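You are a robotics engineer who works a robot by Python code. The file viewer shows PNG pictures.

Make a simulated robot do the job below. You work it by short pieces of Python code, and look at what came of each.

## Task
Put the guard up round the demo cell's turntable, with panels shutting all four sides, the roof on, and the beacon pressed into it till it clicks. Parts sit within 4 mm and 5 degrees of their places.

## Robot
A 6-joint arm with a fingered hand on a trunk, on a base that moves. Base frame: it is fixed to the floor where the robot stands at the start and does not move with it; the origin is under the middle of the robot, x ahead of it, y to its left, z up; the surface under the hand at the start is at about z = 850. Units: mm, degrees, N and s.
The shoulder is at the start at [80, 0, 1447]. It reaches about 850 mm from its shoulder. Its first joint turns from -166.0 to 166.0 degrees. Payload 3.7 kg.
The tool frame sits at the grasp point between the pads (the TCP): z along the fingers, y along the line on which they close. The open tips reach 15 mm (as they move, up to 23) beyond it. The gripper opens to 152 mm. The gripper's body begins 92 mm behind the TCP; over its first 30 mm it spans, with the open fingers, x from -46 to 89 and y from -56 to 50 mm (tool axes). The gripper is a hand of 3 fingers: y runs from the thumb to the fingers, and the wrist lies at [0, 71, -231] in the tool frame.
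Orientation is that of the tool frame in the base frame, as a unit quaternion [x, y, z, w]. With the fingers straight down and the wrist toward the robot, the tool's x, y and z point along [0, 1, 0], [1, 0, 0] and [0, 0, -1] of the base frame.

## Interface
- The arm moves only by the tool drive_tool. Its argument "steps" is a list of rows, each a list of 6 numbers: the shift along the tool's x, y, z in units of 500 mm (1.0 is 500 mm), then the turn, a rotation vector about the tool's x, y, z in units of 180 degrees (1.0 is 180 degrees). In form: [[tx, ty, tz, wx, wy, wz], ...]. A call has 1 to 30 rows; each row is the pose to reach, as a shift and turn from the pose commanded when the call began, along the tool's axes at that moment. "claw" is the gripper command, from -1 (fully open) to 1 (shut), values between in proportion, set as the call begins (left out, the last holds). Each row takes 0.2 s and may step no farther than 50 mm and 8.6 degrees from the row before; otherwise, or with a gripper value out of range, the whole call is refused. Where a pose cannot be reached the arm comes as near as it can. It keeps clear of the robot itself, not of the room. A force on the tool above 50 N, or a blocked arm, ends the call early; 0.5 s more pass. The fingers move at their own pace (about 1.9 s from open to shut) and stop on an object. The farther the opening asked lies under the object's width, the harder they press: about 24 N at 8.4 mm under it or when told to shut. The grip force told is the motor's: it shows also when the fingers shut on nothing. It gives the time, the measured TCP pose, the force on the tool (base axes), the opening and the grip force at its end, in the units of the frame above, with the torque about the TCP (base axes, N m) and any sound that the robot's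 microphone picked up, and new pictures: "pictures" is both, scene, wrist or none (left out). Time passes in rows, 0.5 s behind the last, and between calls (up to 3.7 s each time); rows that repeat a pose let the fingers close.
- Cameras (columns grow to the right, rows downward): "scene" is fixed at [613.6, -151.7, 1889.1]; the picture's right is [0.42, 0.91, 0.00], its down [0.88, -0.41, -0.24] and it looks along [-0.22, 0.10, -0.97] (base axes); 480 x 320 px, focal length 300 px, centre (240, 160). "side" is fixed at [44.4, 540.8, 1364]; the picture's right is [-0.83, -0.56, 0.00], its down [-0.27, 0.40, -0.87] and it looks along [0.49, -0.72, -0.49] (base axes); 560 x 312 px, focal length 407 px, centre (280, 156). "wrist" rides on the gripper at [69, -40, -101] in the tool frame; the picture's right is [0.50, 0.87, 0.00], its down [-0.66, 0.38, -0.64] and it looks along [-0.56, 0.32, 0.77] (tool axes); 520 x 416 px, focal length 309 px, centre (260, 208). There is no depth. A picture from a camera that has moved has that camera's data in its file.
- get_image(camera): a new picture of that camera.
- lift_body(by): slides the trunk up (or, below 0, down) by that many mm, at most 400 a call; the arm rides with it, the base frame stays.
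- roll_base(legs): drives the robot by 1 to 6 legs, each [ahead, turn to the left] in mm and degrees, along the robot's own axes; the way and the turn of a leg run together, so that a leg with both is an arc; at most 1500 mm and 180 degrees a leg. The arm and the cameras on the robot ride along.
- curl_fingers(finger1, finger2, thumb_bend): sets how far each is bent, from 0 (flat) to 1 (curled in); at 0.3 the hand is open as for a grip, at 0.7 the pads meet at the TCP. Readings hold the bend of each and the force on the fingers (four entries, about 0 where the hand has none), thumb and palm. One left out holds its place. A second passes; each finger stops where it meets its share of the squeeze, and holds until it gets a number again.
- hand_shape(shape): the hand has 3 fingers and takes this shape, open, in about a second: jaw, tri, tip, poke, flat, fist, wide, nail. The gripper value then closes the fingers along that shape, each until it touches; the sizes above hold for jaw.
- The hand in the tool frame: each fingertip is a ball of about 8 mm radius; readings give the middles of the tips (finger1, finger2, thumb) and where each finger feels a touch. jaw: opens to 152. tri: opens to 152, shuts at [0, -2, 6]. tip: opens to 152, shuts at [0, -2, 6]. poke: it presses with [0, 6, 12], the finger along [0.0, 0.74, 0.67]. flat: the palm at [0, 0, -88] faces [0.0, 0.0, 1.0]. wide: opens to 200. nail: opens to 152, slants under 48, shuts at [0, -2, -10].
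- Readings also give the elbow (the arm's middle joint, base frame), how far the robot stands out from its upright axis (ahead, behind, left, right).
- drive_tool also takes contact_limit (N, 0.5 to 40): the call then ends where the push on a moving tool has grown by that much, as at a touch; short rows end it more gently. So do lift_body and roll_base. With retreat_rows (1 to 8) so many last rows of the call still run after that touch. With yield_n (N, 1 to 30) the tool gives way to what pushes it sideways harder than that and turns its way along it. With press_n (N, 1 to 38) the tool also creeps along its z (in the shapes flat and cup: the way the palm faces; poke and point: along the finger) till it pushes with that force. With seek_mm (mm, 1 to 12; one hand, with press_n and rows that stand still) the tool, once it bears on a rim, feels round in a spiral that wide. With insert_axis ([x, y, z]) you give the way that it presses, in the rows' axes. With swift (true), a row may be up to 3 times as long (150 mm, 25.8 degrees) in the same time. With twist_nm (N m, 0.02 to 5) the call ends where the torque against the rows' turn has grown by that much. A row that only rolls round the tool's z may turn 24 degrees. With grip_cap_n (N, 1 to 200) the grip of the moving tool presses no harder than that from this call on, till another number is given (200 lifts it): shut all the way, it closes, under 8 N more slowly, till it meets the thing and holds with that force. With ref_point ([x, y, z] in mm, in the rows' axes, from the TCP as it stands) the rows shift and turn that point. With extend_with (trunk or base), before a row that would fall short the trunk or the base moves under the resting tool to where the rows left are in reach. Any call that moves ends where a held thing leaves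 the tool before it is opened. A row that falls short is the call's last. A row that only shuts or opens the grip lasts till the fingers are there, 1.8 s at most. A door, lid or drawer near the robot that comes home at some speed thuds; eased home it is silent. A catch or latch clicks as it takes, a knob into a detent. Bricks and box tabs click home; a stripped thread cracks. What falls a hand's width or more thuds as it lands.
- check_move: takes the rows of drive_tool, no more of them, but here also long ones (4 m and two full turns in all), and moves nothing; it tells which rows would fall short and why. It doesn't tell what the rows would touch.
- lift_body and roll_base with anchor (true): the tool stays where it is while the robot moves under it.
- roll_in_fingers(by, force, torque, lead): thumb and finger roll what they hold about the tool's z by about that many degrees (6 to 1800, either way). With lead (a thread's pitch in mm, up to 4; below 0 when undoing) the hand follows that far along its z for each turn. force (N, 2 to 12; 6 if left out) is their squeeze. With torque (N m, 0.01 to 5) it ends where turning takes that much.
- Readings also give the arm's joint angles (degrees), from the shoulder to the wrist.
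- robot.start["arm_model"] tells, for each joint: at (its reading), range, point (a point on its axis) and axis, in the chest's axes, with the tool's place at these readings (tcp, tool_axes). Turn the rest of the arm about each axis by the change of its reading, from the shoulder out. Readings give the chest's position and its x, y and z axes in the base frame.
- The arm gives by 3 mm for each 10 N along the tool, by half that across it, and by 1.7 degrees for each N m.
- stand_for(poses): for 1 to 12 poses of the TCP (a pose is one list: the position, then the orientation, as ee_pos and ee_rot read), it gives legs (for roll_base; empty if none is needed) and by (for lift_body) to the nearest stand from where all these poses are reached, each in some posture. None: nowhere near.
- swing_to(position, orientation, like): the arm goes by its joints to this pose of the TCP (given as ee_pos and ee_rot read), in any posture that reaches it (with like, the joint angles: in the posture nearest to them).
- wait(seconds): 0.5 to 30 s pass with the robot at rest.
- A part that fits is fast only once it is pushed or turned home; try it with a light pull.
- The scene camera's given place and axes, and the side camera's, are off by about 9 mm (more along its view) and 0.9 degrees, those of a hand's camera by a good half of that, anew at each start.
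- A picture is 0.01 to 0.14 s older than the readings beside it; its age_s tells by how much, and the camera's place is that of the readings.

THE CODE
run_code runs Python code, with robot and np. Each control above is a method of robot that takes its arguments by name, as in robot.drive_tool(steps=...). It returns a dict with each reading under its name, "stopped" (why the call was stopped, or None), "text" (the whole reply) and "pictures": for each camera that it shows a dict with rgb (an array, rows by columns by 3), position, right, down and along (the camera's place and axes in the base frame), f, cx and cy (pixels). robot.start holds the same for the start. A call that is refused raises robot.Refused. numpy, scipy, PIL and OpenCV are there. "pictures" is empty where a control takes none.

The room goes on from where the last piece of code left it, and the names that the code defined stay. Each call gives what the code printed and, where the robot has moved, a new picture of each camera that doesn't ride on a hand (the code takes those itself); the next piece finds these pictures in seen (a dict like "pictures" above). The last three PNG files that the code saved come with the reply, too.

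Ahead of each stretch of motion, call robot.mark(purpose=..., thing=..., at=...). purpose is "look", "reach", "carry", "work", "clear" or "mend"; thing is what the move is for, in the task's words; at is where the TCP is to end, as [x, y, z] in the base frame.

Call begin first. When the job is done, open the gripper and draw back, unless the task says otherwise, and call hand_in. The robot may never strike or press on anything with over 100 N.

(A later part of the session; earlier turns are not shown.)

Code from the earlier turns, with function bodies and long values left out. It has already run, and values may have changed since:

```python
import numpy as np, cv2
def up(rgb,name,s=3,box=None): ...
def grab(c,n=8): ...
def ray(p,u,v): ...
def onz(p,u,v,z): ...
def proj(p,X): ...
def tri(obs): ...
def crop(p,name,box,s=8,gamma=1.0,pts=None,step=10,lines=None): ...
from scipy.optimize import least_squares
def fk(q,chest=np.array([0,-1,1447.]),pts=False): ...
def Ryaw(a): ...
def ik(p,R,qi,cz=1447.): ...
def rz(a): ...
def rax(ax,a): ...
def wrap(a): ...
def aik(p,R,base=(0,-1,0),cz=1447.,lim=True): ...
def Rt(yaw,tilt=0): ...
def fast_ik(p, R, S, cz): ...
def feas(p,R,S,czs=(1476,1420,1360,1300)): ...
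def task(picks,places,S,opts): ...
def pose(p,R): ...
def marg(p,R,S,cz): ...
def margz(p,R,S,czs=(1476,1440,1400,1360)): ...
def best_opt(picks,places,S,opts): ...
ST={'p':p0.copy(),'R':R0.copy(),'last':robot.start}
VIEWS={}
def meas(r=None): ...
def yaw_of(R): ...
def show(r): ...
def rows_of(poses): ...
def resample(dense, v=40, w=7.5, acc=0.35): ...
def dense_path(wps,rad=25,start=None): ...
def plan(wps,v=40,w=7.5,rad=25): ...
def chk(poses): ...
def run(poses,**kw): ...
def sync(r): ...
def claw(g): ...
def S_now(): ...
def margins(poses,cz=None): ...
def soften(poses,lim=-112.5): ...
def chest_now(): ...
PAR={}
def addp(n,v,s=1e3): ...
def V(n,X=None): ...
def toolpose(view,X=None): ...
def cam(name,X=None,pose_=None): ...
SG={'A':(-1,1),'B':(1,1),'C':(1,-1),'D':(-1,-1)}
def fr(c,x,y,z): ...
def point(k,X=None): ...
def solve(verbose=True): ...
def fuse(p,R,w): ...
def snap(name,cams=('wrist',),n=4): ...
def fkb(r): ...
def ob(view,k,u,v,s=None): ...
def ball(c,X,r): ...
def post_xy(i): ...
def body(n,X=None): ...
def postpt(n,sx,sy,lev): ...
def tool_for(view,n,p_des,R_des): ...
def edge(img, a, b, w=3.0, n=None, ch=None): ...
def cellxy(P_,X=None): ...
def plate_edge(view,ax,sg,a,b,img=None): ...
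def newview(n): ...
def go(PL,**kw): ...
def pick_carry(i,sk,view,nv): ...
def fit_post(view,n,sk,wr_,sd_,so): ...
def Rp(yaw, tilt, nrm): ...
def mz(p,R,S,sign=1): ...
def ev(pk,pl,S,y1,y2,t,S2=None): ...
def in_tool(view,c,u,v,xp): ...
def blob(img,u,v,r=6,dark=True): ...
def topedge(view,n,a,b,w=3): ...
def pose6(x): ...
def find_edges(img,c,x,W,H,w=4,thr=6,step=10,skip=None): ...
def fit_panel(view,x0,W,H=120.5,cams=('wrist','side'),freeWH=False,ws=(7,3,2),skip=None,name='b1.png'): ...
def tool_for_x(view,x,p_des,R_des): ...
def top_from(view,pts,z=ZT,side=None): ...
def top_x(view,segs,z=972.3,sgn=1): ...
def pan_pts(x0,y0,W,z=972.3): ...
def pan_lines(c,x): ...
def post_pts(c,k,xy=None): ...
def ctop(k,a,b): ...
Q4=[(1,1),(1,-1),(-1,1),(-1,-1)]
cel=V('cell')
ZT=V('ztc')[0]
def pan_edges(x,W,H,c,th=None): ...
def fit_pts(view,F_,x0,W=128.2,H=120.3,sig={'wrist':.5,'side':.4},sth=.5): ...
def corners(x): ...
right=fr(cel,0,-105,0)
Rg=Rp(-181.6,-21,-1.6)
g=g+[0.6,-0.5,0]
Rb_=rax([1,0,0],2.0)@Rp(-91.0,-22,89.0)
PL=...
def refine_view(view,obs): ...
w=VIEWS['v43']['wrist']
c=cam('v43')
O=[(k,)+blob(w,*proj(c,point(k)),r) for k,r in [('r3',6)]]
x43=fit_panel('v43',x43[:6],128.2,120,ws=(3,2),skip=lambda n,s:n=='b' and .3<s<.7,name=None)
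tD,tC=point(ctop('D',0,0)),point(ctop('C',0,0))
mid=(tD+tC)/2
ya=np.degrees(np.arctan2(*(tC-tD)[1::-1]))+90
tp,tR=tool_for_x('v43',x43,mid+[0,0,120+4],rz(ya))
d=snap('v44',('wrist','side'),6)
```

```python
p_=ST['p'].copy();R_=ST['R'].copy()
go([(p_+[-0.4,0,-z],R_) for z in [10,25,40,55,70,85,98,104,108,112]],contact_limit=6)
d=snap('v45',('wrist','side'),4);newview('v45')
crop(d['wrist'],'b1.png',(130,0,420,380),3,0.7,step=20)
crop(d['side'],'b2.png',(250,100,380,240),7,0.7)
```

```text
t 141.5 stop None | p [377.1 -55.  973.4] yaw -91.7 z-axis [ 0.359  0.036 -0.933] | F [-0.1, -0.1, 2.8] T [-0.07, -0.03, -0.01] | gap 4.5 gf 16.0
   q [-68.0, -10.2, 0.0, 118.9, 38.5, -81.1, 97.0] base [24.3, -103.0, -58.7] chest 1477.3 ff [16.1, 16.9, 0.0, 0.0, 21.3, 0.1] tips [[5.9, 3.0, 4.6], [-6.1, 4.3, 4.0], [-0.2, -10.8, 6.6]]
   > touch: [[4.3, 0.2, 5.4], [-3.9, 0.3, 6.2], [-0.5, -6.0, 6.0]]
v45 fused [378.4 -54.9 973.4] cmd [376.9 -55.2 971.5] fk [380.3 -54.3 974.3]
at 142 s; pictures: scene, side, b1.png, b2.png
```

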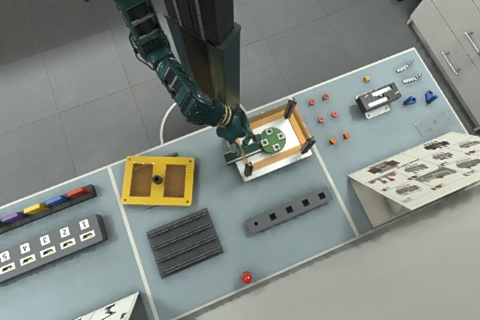

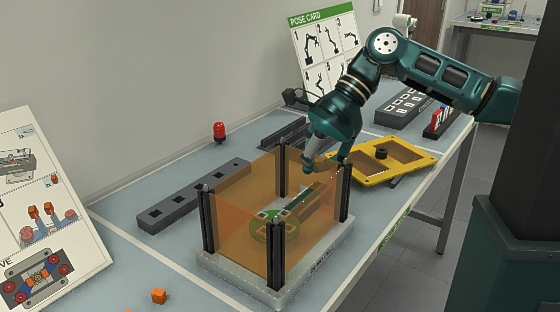

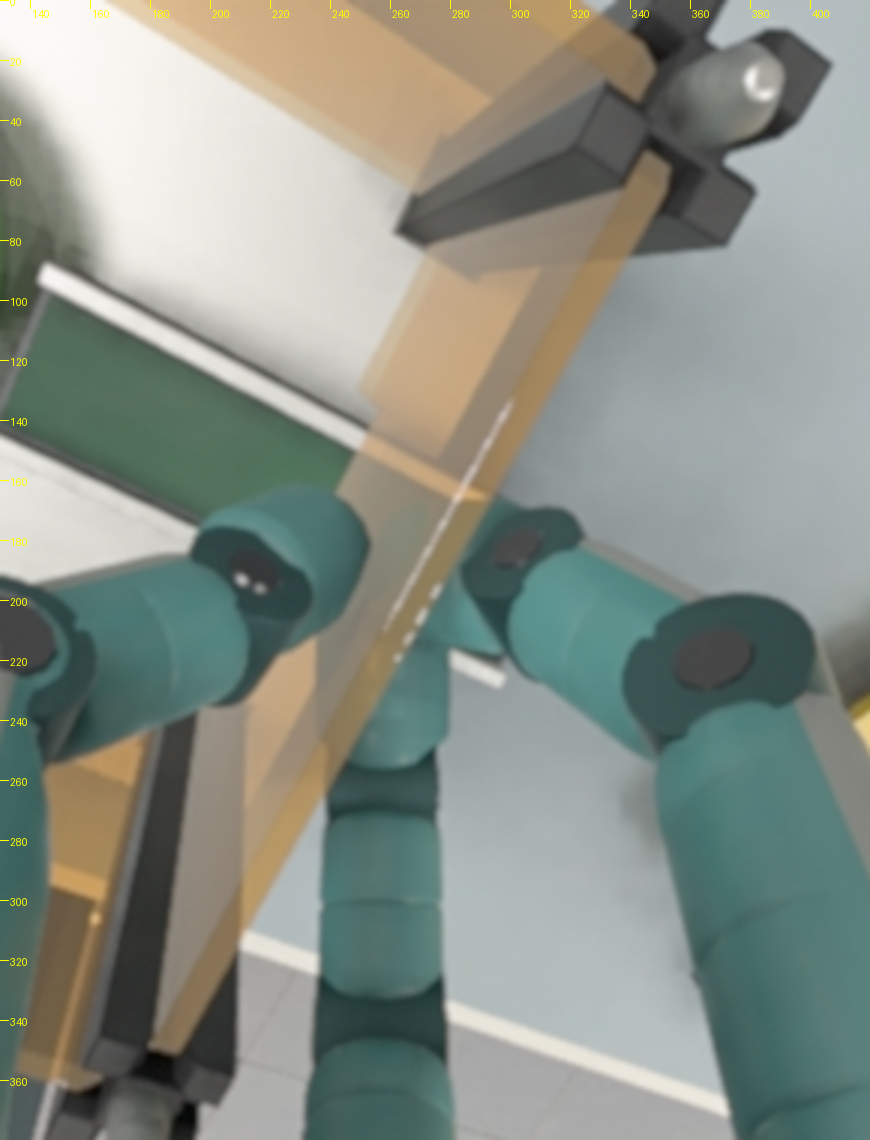

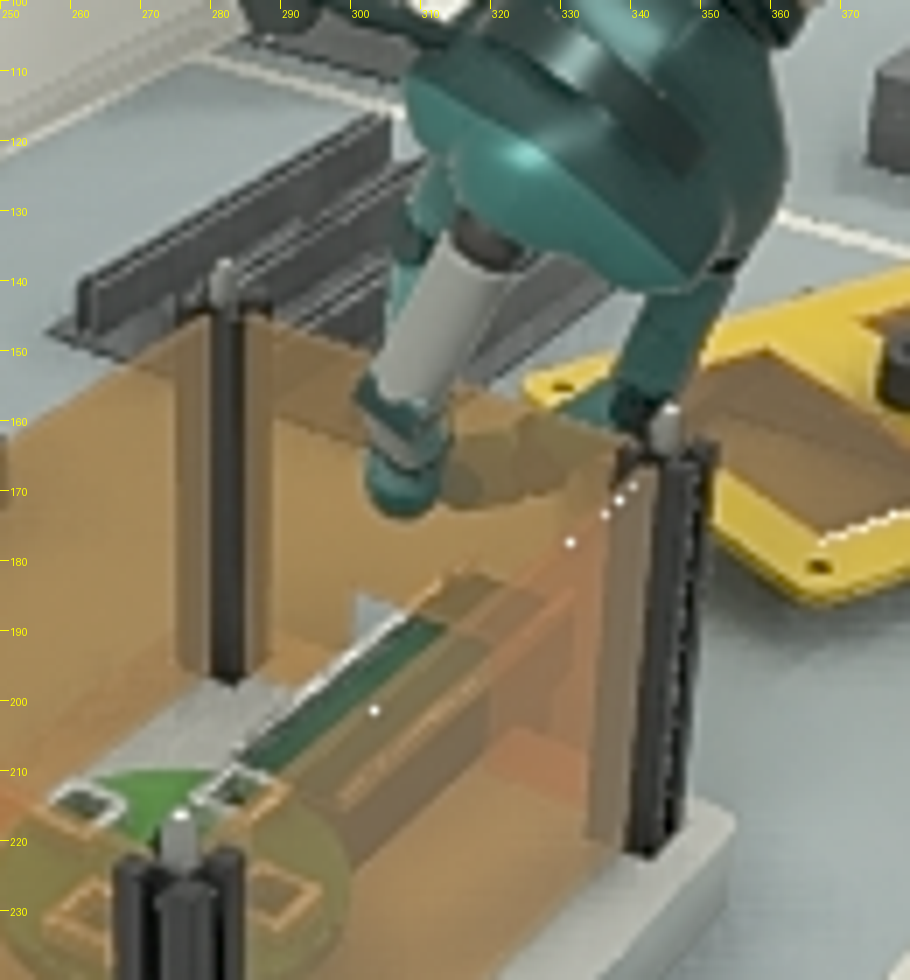

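```python
rr=np.array([point('r%d'%i) for i in(1,2,3,4)]);rc=rr.mean(0);print(rr.round(1),rc,point('col'))
dv=(rr[1]-rr[0]+rr[2]-rr[3]);dw=(rr[2]-rr[1]+rr[3]-rr[0]);roof_yaw=(np.degrees(np.arctan2(dv[1],dv[0]))-90)*0.7+np.degrees(np.arctan2(dw[1],dw[0]))*0.3;print(roof_yaw,np.degrees(np.arctan2(dv[1],dv[0]))-90,np.degrees(np.arctan2(dw[1],dw[0])))
dy=cel[2]-roof_yaw
for Y in (-124,-132,-140):
    g=np.r_[rc[:2],890]
    PL=resample(dense_path([(g+[0,0,30],Rt(Y)),(np.array([420,-260,1050]),Rt(Y)),(np.array([425,-90,1052]),Rt(Y+dy*.4)),(np.r_[cel[:2],1046],Rt(Y+dy))],rad=40,start=(g,Rt(Y))),32,5)
    print(Y,margins(PL))
print([p.round().tolist() for p,R in PL])
crop(VIEWS['v22']['wrist'],'b1.png',(205,145,265,200),14,0.7,step=10)
crop(VIEWS['v42']['wrist'],'b2.png',(405,55,465,110),14,0.9,step=10)
```

```text
[[ 236.  -405.8  869.2]
 [ 326.3 -216.2  869.2]
 [ 452.6 -276.6  869.2]
 [ 361.9 -465.9  869.2]] [ 344.21725515 -341.09372709  869.21475389] [ 344.19520439 -341.02371363  888.52653396]
-25.53743875847105 -25.535905637479416 -25.54101604078487
-124 [(14, 90, 86), (12, 95, 90), (9, 100, 96), (8, 104, 102), (6, 107, 108), (5, 110, 114), (4, 112, 119), (4, 114, 123), (6, 116, 126), (7, 117, 128), (9, 117, 131), (11, 117, 133), (12, 117, 135), (13, 117, 136), (14, 116, 137), (16, 115, 138), (17, 114, 139), (17, 114, 139)]
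-132 [(19, 92, 92), (16, 97, 96), (14, 102, 102), (13, 106, 108), (11, 109, 114), (9, 112, 120), (8, 114, 125), (8, 117, 129), (10, 118, 132), (11, 119, 134), (13, 119, 137), (14, 119, 139), (15, 119, 141), (16, 119, 142), (18, 118, 144), (19, 117, 145), (20, 116, 146), (20, 115, 146)]
-140 [(24, 94, 99), (21, 99, 103), (19, 104, 109), (17, 108, 115), (15, 111, 121), (13, 114, 126), (12, 116, 131), (12, 118, 135), (13, 120, 138), (15, 120, 141), (16, 121, 143), (17, 120, 146), (18, 120, 148), (19, 120, 149), (21, 119, 151), (20, 118, 152), (19, 117, 153), (19, 116, 153)]
[[344.0, -341.0, 901.0], [348.0, -337.0, 922.0], [361.0, -323.0, 948.0], [375.0, -308.0, 972.0], [389.0, -293.0, 997.0], [403.0, -278.0, 1021.0], [415.0, -257.0, 1041.0], [421.0, -228.0, 1050.0], [422.0, -196.0, 1051.0], [423.0, -164.0, 1051.0], [424.0, -132.0, 1052.0], [423.0, -101.0, 1052.0], [418.0, -69.0, 1051.0], [409.0, -39.0, 1050.0], [400.0, -8.0, 1049.0], [390.0, 22.0, 1047.0], [384.0, 43.0, 1046.0], [380.0, 54.0, 1046.0]]
at 142 s; pictures: b1.png, b2.png
```

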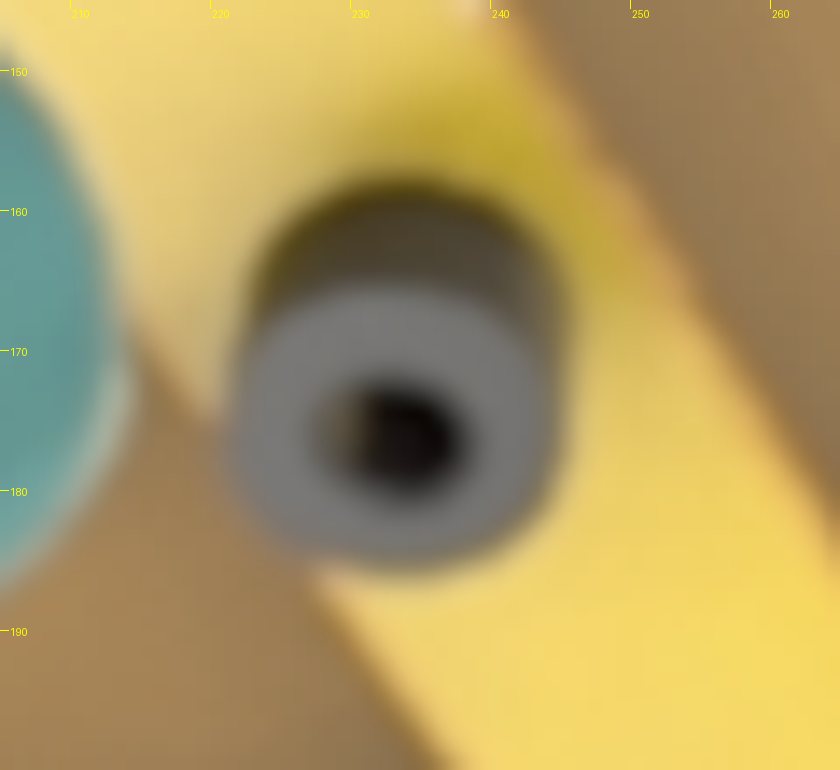

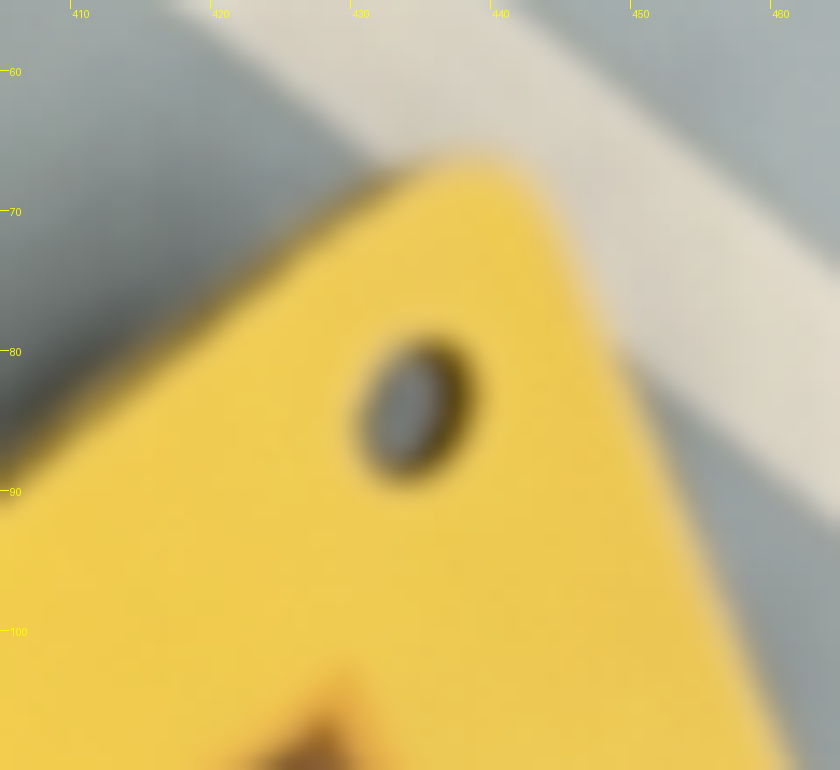

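```python
Y=-130;Rg=Rt(Y);g=np.r_[rc[:2],890]
ST['p'],ST['R']=VIEWS['v45']['pose'];ST['p']=ST['p']+[0,0,-1.5];p_=ST['p'].copy();R_=ST['R'].copy()
robot.mark(purpose='clear',thing='notched panel',at=(p_+[0,0,60]).tolist())
PL=[(p_+[0,0,1.5],R_)]+plan([(p_+[0,0,68],R_),(np.array([365,-200,1030]),Rp(-115,-10,65)),(g+[0,0,50],Rg)],v=40,rad=30)
print(margins(PL))
robot.mark(purpose='reach',thing='roof',at=g.tolist())
go(PL,claw=claw(24))
d=snap('v46',('wrist','side','scene'),6);newview('v46');c=cam('v46')
def circ(ctr,r,n=24): return np.array([ctr+[r*np.cos(t),r*np.sin(t),0] for t in np.linspace(0,2*np.pi,n+1)])
crop(d['wrist'],'b1.png',(0,0,520,416),2,0.8,step=20,pts=[proj(c,point(k)) for k in('r1','r2','r3','r4','col')],lines=[proj(c,circ(point('col'),14))])
crop(d['side'],'b2.png',(180,120,380,312),5,0.7)
crop(d['scene'],'b3.png',(215,90,325,190),9,0.8)
```

```text
[(28, 119, 97), (26, 121, 99), (21, 126, 102), (16, 131, 107), (15, 132, 109), (14, 131, 110), (11, 130, 111), (10, 127, 109), (10, 121, 106), (10, 115, 102), (10, 108, 99), (11, 103, 97), (12, 100, 96)]
t 144.6 stop None | p [ 345.  -341.4  941.1] yaw -130.1 z-axis [-0.006  0.    -1.   ] | F [0.4, 0.5, -0.6] T [0.01, 0.04, 0.01] | gap 24.5 gf 0.0
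   q [-15.4, 4.9, 0.0, 99.7, 41.1, -103.5, 97.0] base [24.3, -103.0, -58.7] chest 1477.3 ff [0.0, 0.0, 0.0, 0.1, 0.1, 0.0] tips [[18.4, 9.7, 5.9], [-16.6, 9.0, 5.7], [-0.2, -20.0, 5.7]]
v46 fused [ 345.4 -341.7  940.7] cmd [ 344.2 -341.1  940. ] fk [ 347.6 -340.7  941.5]
at 145 s; pictures: scene, side, b1.png, b2.png, b3.png
```

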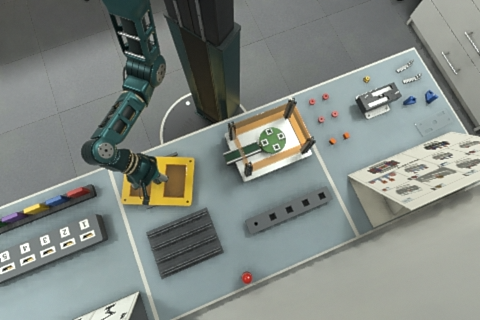

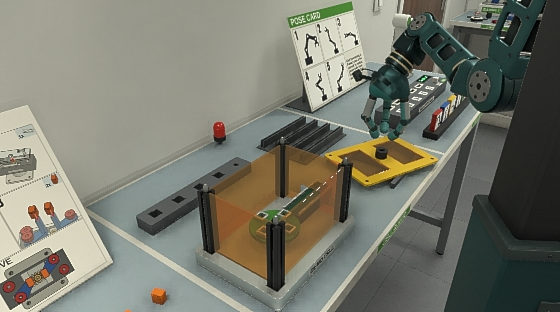

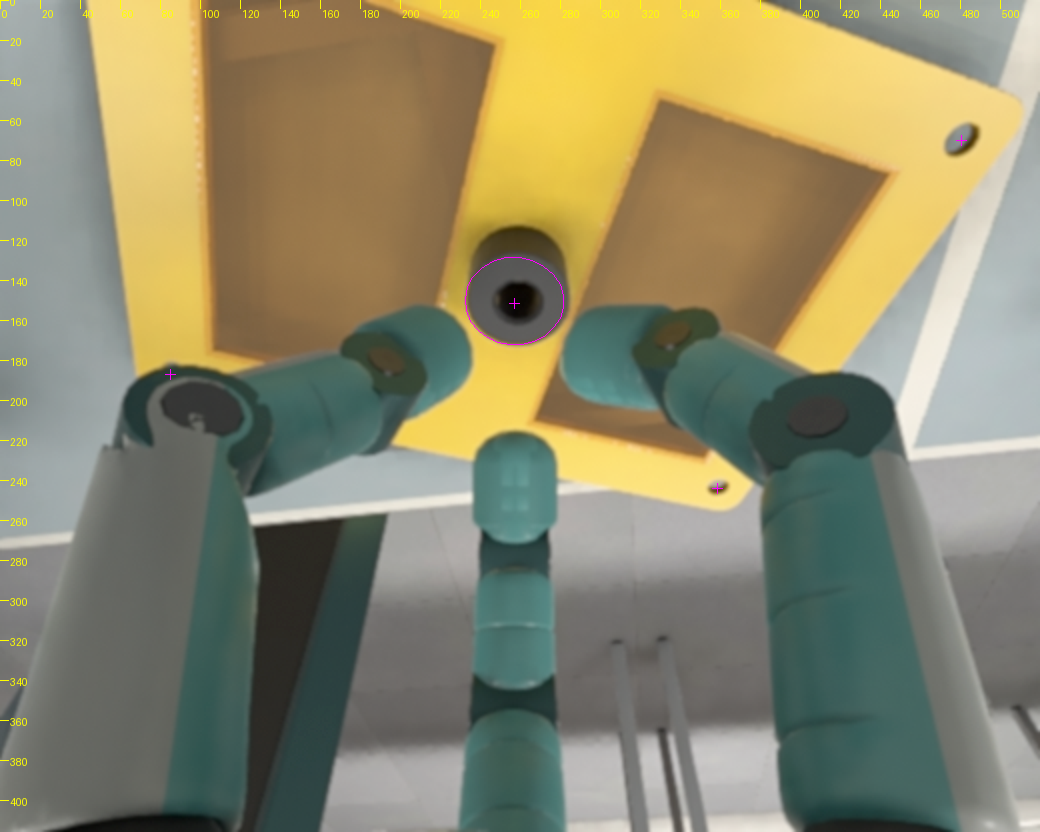

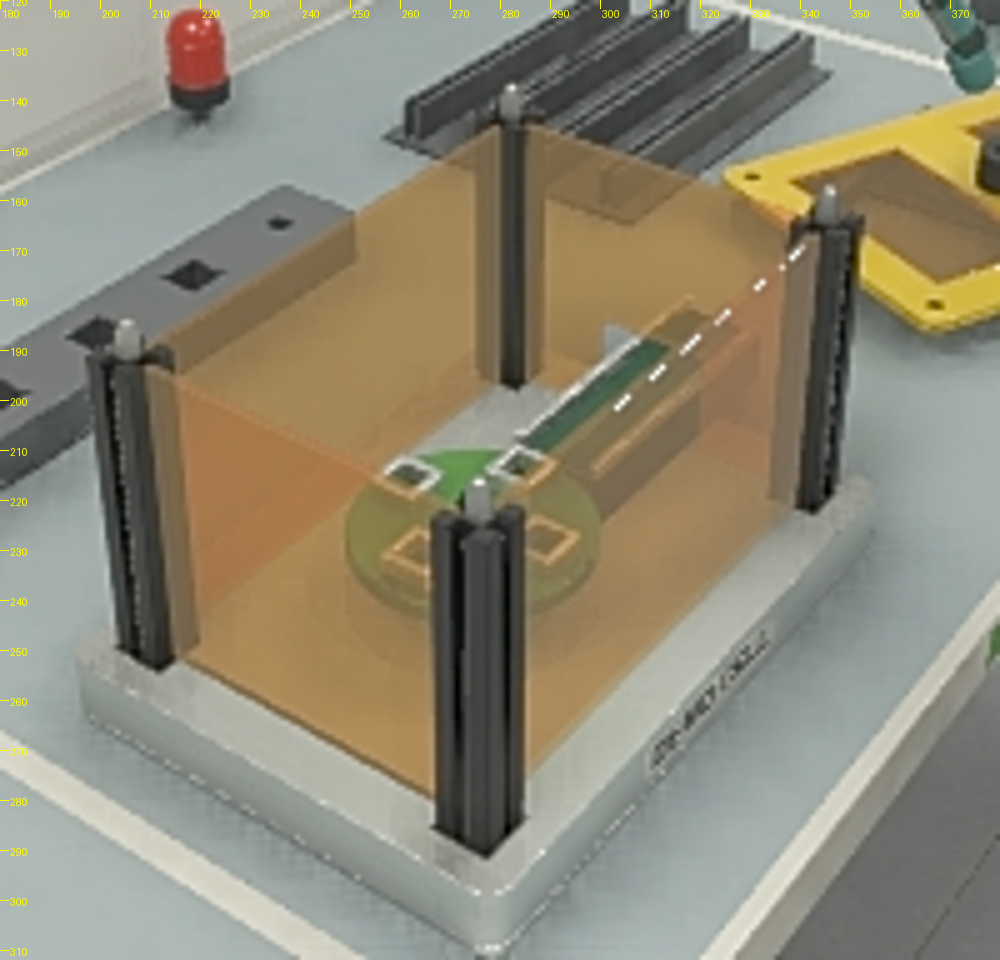

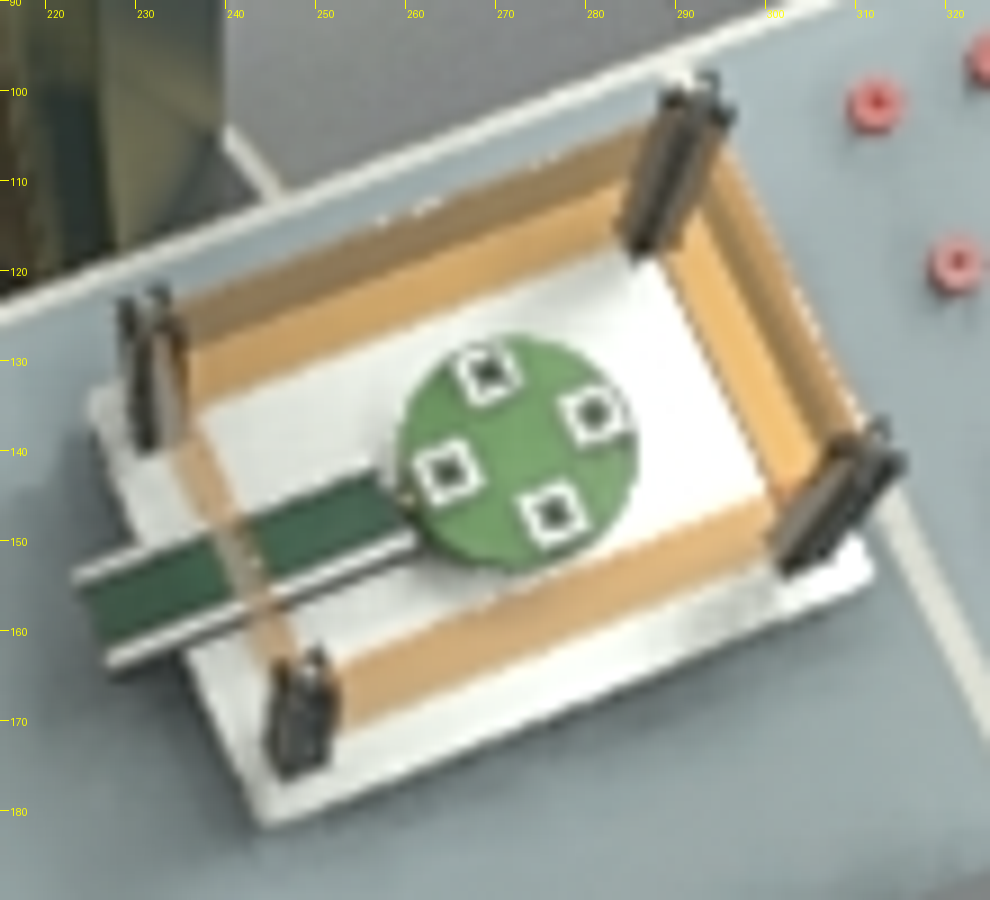

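```python
ST['p'],ST['R']=toolpose('v46');g=np.array([344.2,-341.8,890.0])
go([(g+[0,0,z],Rg) for z in [45,33,20,9,2,-2,-4]],claw=claw(44),contact_limit=3)
d=snap('v47',('wrist','side'),4);newview('v47')
crop(d['wrist'],'b1.png',(0,0,520,416),2,0.8,step=20)
crop(d['side'],'b2.png',(350,110,420,180),12,0.8)
```

```text
t 147.3 stop None | p [ 345.5 -341.4  886.7] yaw -130.0 z-axis [ 0.001 -0.004 -1.   ] | F [-0.1, 0.9, 1.3] T [0.0, 0.03, 0.03] | gap 44.1 gf 0.0
   q [-15.1, 4.3, 0.0, 88.6, 39.9, -94.4, 88.8] base [24.3, -103.0, -58.7] chest 1477.2 ff [0.1, 0.0, 0.1, 0.0, 0.1, 0.0] tips [[26.3, 15.8, 6.0], [-26.1, 14.2, 5.3], [-0.2, -30.0, 6.5]]
v47 fused [ 344.5 -341.7  886.3] cmd [ 344.2 -341.8  886. ] fk [ 346.1 -341.5  886.9]
at 147 s; pictures: scene, side, b1.png, b2.png
```

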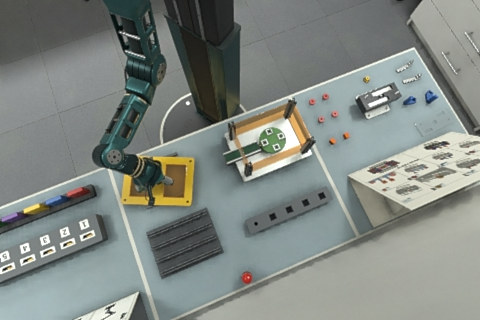

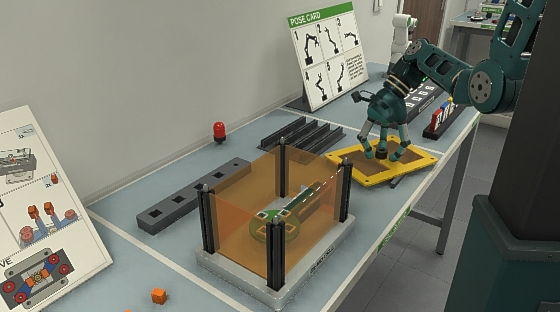

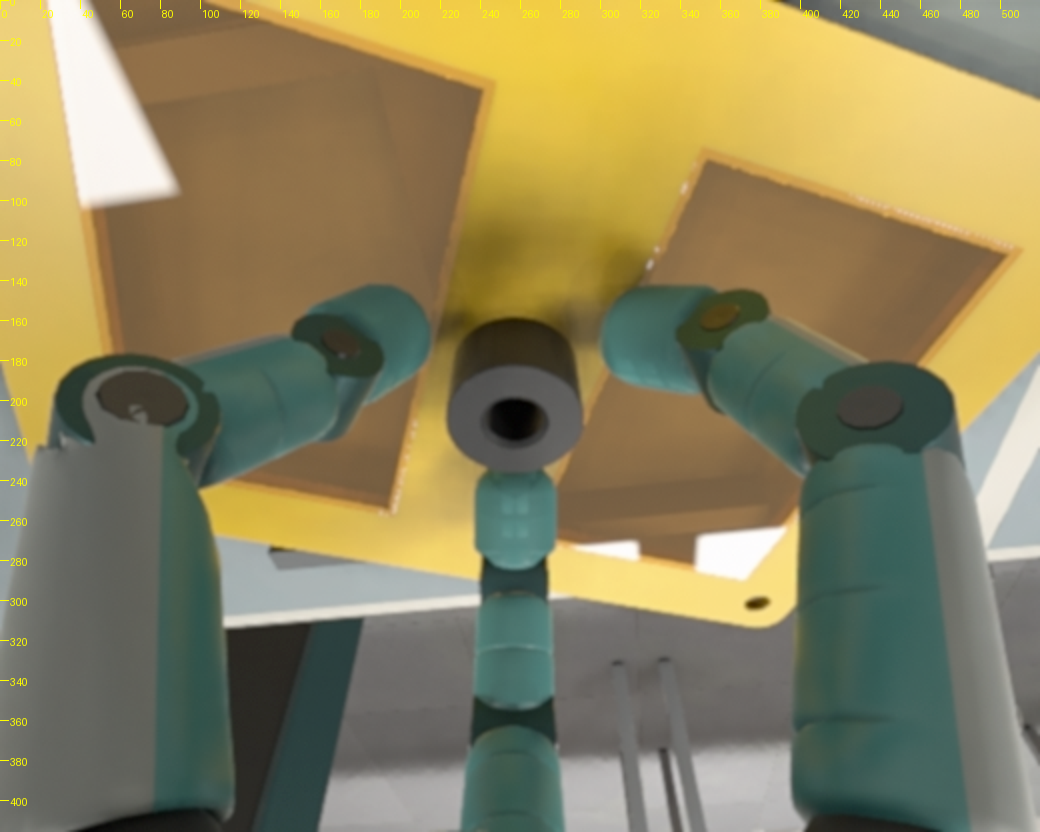

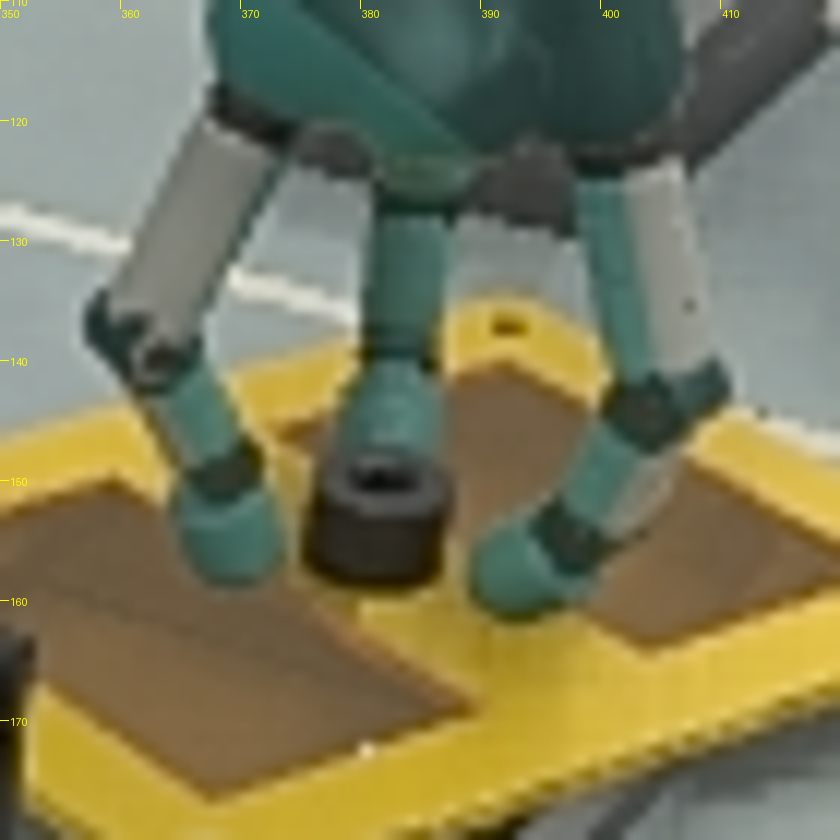

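```python
g=ST['p'].copy()
run([(g,Rg)]*4,claw=1,grip_cap_n=200)
d=snap('v48',('wrist','side'),4);newview('v48')
assert 20<ST['last']['finger_gap']<32
robot.mark(purpose='carry',thing='roof',at=[float(cel[0]),float(cel[1]),1021])
off=rz(dy)@(g-np.r_[rc[:2],g[2]])
PL=[(g+[0,0,z],Rg) for z in (3,10,22)]
PL+=resample(dense_path([(g+[0,0,50],Rg),(np.array([420,-265,1046]),Rg),(np.array([425,-90,1048]),Rt(Y+dy*.4)),(np.r_[cel[:2],1043]+off,Rt(Y+dy))],rad=40,start=PL[-1]),30,5)
print(margins(PL))
go(PL)
d=snap('v49',('wrist','side','scene'),8);newview('v49')
crop(VIEWS['v48']['wrist'],'b1.png',(0,0,520,416),2,0.8,step=20)
crop(d['wrist'],'b2.png',(0,0,520,416),2,0.8,step=20)
crop(d['side'],'b3.png',(180,100,380,250),6,0.8)
```

```text
t 148.9 stop None | p [ 345.6 -341.5  886.4] yaw -129.9 z-axis [ 0.002 -0.005 -1.   ] | F [-0.3, 0.4, -0.9] T [0.03, -0.03, 0.0] | gap 27.7 gf 16.4
   q [-15.1, 4.3, 0.0, 88.6, 39.9, -94.4, 88.7] base [24.3, -103.0, -58.7] chest 1477.2 ff [14.1, 13.9, 0.0, 0.0, 15.0, 0.0] tips [[18.2, 9.5, 5.6], [-18.6, 11.4, 5.8], [-0.5, -19.3, 4.5]]
   > mean force: [0.19, 0.15, 0.21]
   > touch: [[13.2, 7.6, 4.9], [-14.7, 8.3, 5.9], [0.1, -15.0, 4.9]]
v48 fused [ 344.7 -341.8  886. ] cmd [ 344.2 -341.8  886. ] fk [ 346.3 -341.6  886.9]
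[(20, 89, 89), (19, 91, 90), (17, 93, 92), (15, 95, 93), (13, 99, 97), (11, 103, 102), (10, 107, 108), (9, 109, 113), (8, 111, 118), (7, 113, 123), (8, 115, 127), (9, 117, 129), (10, 117, 131), (12, 118, 134), (13, 118, 136), (14, 118, 138), (16, 118, 139), (17, 118, 141), (18, 117, 142), (19, 116, 143), (20, 115, 144), (20, 114, 144)]
t 153.8 stop None | p [ 377.    54.5 1041.6] yaw -106.0 z-axis [ 0.005 -0.009 -1.   ] | F [0.4, 0.0, -2.8] T [-0.01, -0.01, 0.0] | gap 27.2 gf 23.8
   q [-87.4, 11.0, 0.0, 114.7, 27.0, -94.7, 144.1] base [24.3, -103.0, -58.7] chest 1477.2 ff [20.6, 20.9, 0.0, 0.0, 21.9, 0.0] tips [[18.2, 9.5, 5.6], [-18.6, 11.4, 5.8], [0.3, -18.0, 4.9]]
   > touch: [[13.3, 8.1, 5.2], [-14.3, 7.5, 4.9], [0.4, -12.9, 5.3]]
v49 fused [ 377.5   54.6 1041.4] cmd [ 380.7   53.2 1043. ] fk [ 378.2   55.  1042.2]
at 154 s; pictures: scene, side, b1.png, b2.png, b3.png
```

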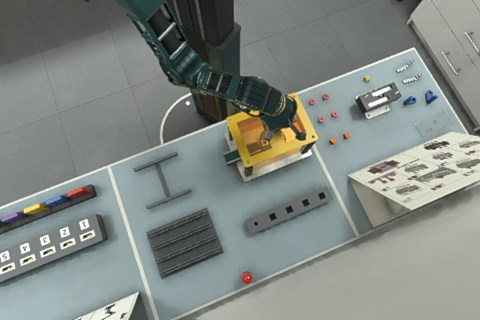

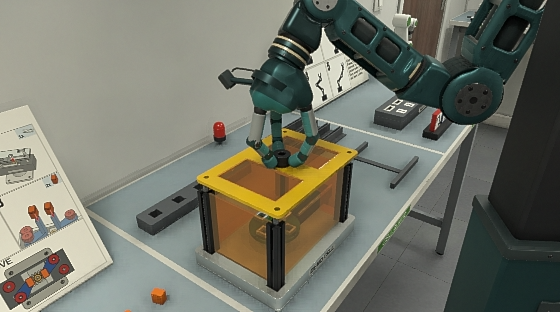

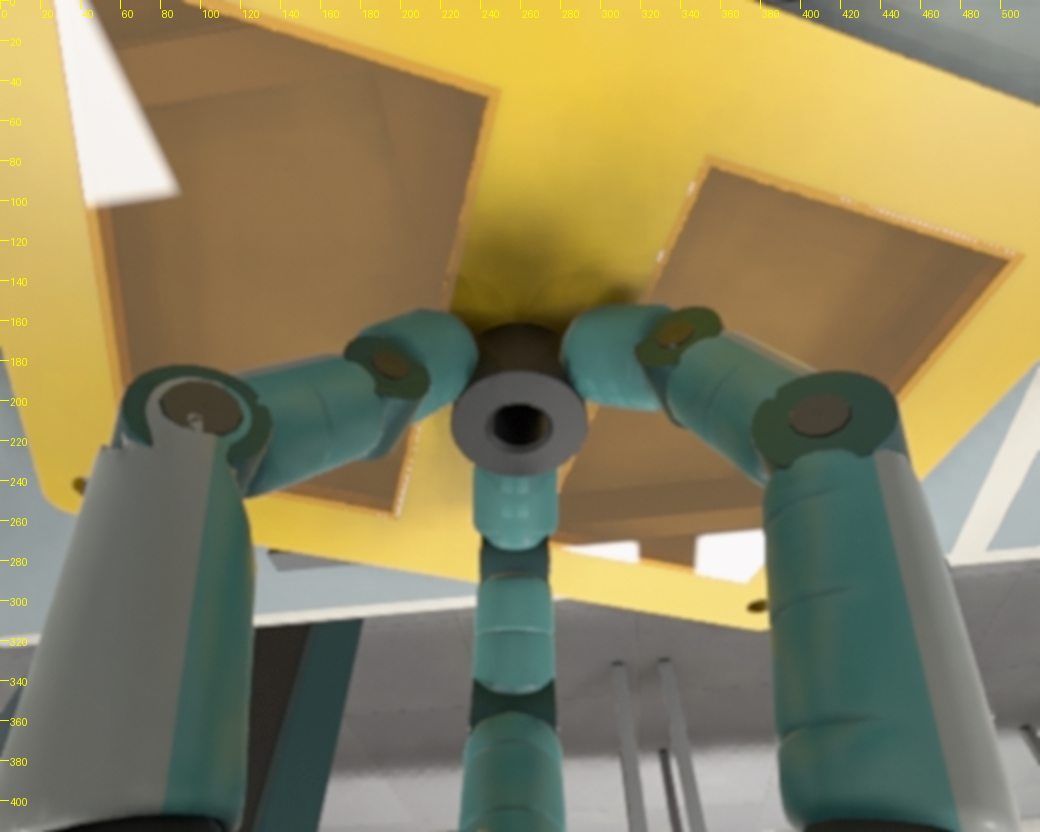

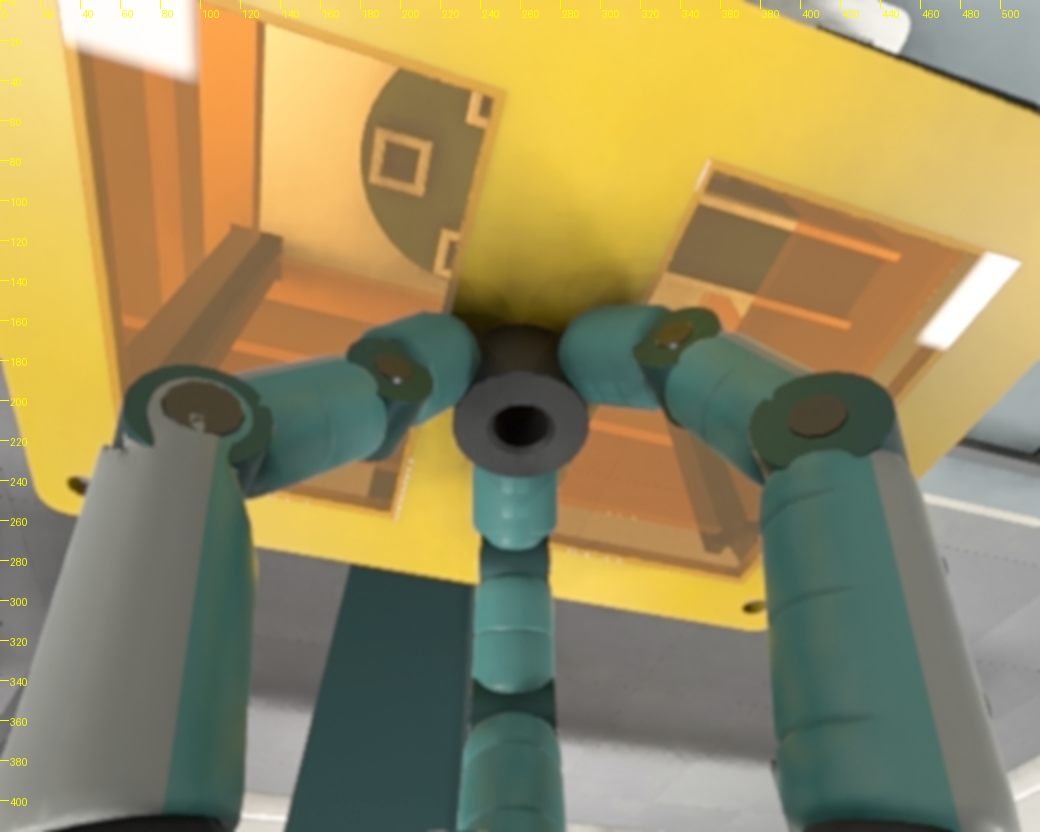

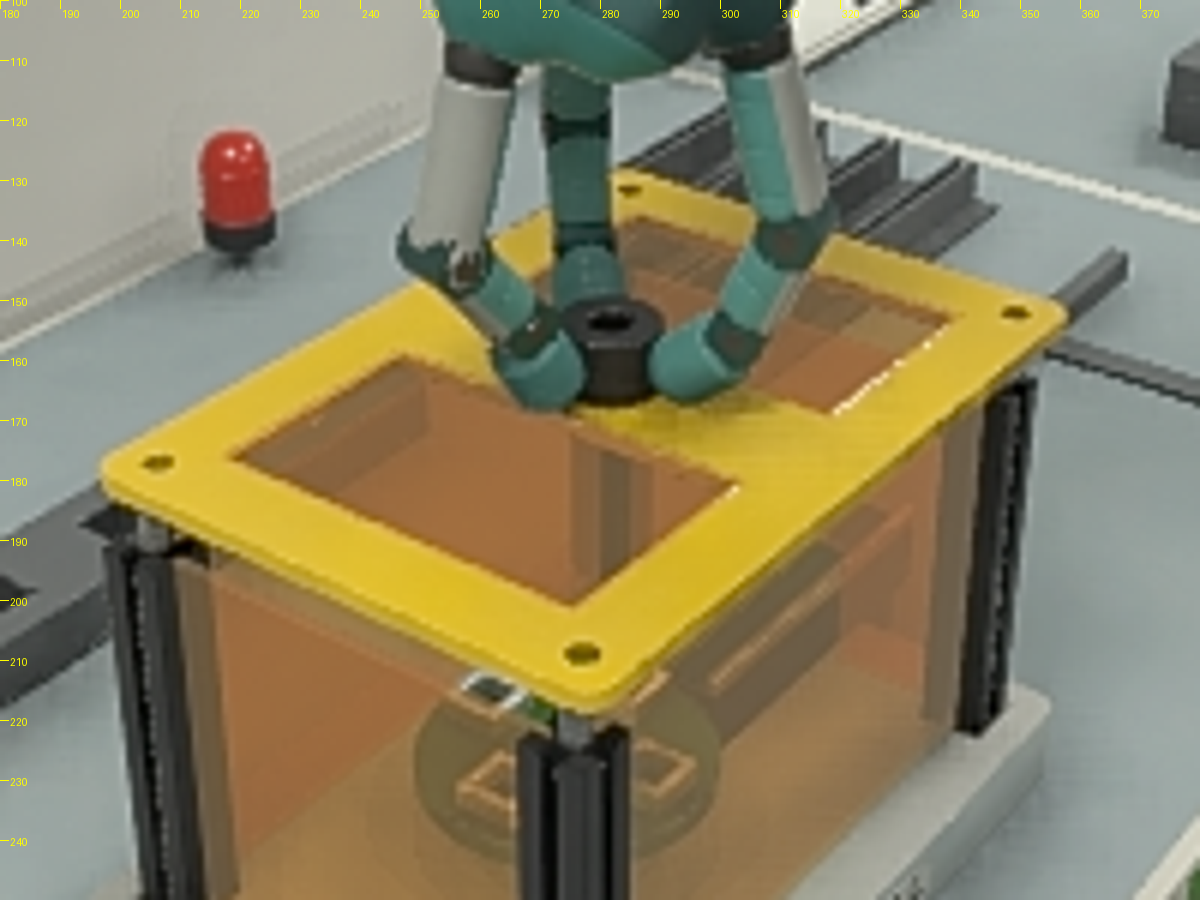

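```python
def roof_local(view,c,u,v,dz=0):
    P_=onz(c,u,v,rc[2]+dz);return rz(-roof_yaw)@(P_-rc)
refine_view('v47',[('r1',)+blob(VIEWS['v47']['wrist'],378.5,301.5,9),('col',257.6,209.6)])
c=cam('v47')
W1,W2,W3,W4=[roof_local('v47',c,u,v) for u,v in [(247.5,41),(352,74),(511.5,124),(197.5,257.5)]];print(np.round([W1,W2,W3,W4],1))
HL={k:np.array([SG[k][0]*70.,SG[k][1]*105.,0]) for k in SG};COL=np.array([0,0,point('col')[2]-rc[2]])
def fit_roof(view,obs,x0):
    C={'wrist':cam(view),'side':cam('side'),'scene':cam('scene')}
    def f(x):
        p,R=pose6(x);return np.concatenate([(proj(C[k],p+R@L_)-[u,v])/s for k,L_,u,v,s in obs])
    s=least_squares(f,x0,loss='soft_l1');print('roof',s.x.round(2),'\n',s.fun.round(1));return s.x
d=VIEWS['v49']
refine_view('v49',[('n2',200.5,80.3),(('sock','A',1,1),115.5,112.3),(('sock','A',1,-1),141.3,118.8)])
O=[('side',HL[k],)+blob(d['side'],u,v,4)+(.3,) for k,u,v in [('B',206.3,177),('A',277,209),('D',349.2,152.2)]]+[('side',HL['C'],284.8,131.5,.4),('side',COL,281.7,153,.6)]
O+=[('wrist',HL['A'],39.5,242.6,1),('wrist',HL['D'],376.9,303.5,.8),('wrist',COL,260.7,212.5,.7),('wrist',W1,253.3,45.5,.8),('wrist',W2,355,79,.8),('wrist',W3,510.5,131,.8),('wrist',W4,199,260,.8)]
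x49=fit_roof('v49',O,np.r_[cel[:2],1025,0,0,cel[2]])
p,R=pose6(x49)
for k in 'ABCD': print(k,(p+R@HL[k]-point(ctop(k,0,0))).round(1))
print('pins in side now',[(k,blob(VIEWS['v46']['side'],*proj(cam('side'),point(ctop(k,0,0))-[0,0,3]),3,False),proj(cam('side'),point(ctop(k,0,0))-[0,0,3]).round(1)) for k in 'ABCD'])
crop(d['scene'],'b3.png',(215,85,325,185),9,0.8,pts=[proj(cam('scene'),p+R@HL[k]) for k in 'ABCD'])
```

```text
v47 [-0.62  0.62  0.68  0.01 -0.03  0.05] [ 0.5 -0.7 -0.4  0.6]
[[ 58.4  20.1   0. ]
 [ 58.4 -20.6   0. ]
 [ 58.6 -94.    0. ]
 [-59.5  19.8   0. ]]
v49 [ 0.11  0.45 -0.4  -0.01 -0.03 -0.02] [-0.3  0.8  0.  -0.5  0.2 -0.4]
roof [ 3.76880e+02  5.36000e+01  1.02373e+03  1.10000e-01  2.00000e-01
 -2.39000e+00] 
 [-2.3  0.8 -1.  -0.1 -0.2  1.2  0.7  0.9 -0.1  1.6  1.8  1.   0.9  0.4
 -0.5  1.2 -0.   0.1  1.2  0.6  0.4 -1.  -1.2 -0.2]
A [-2.5  1.  12.6]
B [-2.  -1.3 12.1]
C [-5.1 -1.2 11.7]
D [-5.3  0.7 12.2]
pins in side now [('A', (np.float64(276.0), np.float64(216.5)), array([275.7, 217.1])), ('B', (np.float64(205.0), np.float64(184.5)), array([205.3, 185.3])), ('C', (np.float64(282.5), np.float64(137.5)), array([282.5, 138.2])), ('D', (np.float64(346.2), np.float64(158.4)), array([346.1, 159. ]))]
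at 154 s; pictures: b3.png
```

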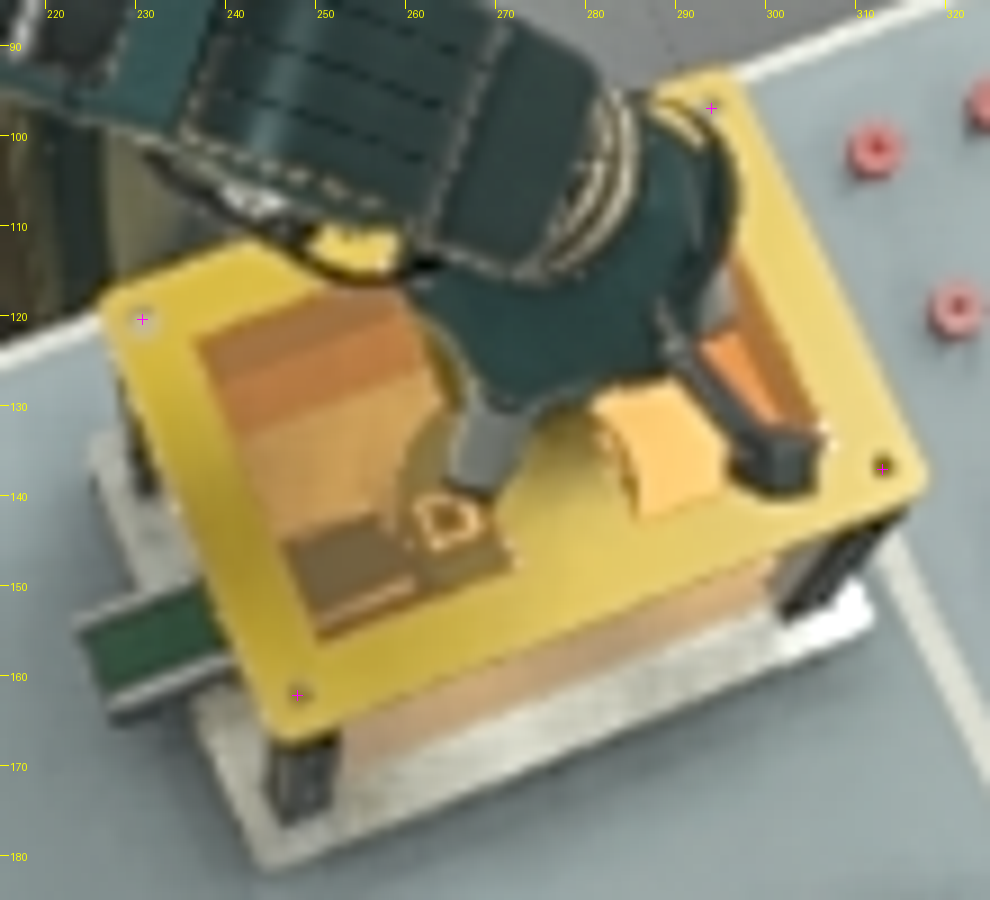

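```python
pc_=np.mean([point(ctop(k,0,0)) for k in 'ABCD'],0)
ST['p'],ST['R']=toolpose('v49')
tp,tR=tool_for_x('v49',x49,np.r_[pc_[:2],x49[2]],rz(cel[2]));print(tp-ST['p'])
go([(tp+[0,0,-z],tR) for z in [1,2.5,5,9,13,17,20,23]],contact_limit=8)
d=snap('v50',('wrist','side','scene'),8);newview('v50')
crop(d['side'],'b3.png',(180,110,380,260),6,0.8)
crop(d['wrist'],'b2.png',(0,150,420,340),3,0.8,step=20)
```

```text
[ 3.65993524e+00  2.61107057e-01 -5.03898729e-04]
t 155.9 stop None | p [ 381.8   56.3 1022.3] yaw -105.1 z-axis [ 0.009 -0.007 -1.   ] | F [-0.2, -0.3, 5.7] T [-0.04, 0.05, 0.01] | gap 27.1 gf 23.6
   q [-87.1, 10.3, 0.0, 110.7, 27.5, -90.9, 141.1] base [24.3, -103.0, -58.7] chest 1475.4 ff [21.2, 22.4, 0.0, 0.0, 22.0, 0.1] tips [[18.2, 9.5, 5.6], [-18.6, 11.4, 5.8], [0.3, -18.0, 4.9]]
   > touch: [[12.7, 7.5, 5.0], [-13.9, 7.7, 5.1], [0.1, -13.1, 5.0]]
v50 fused [ 381.7   56.  1021.8] cmd [ 381.3   55.3 1018. ] fk [ 383.    56.6 1019.8]
at 156 s; pictures: scene, side, b3.png, b2.png
```

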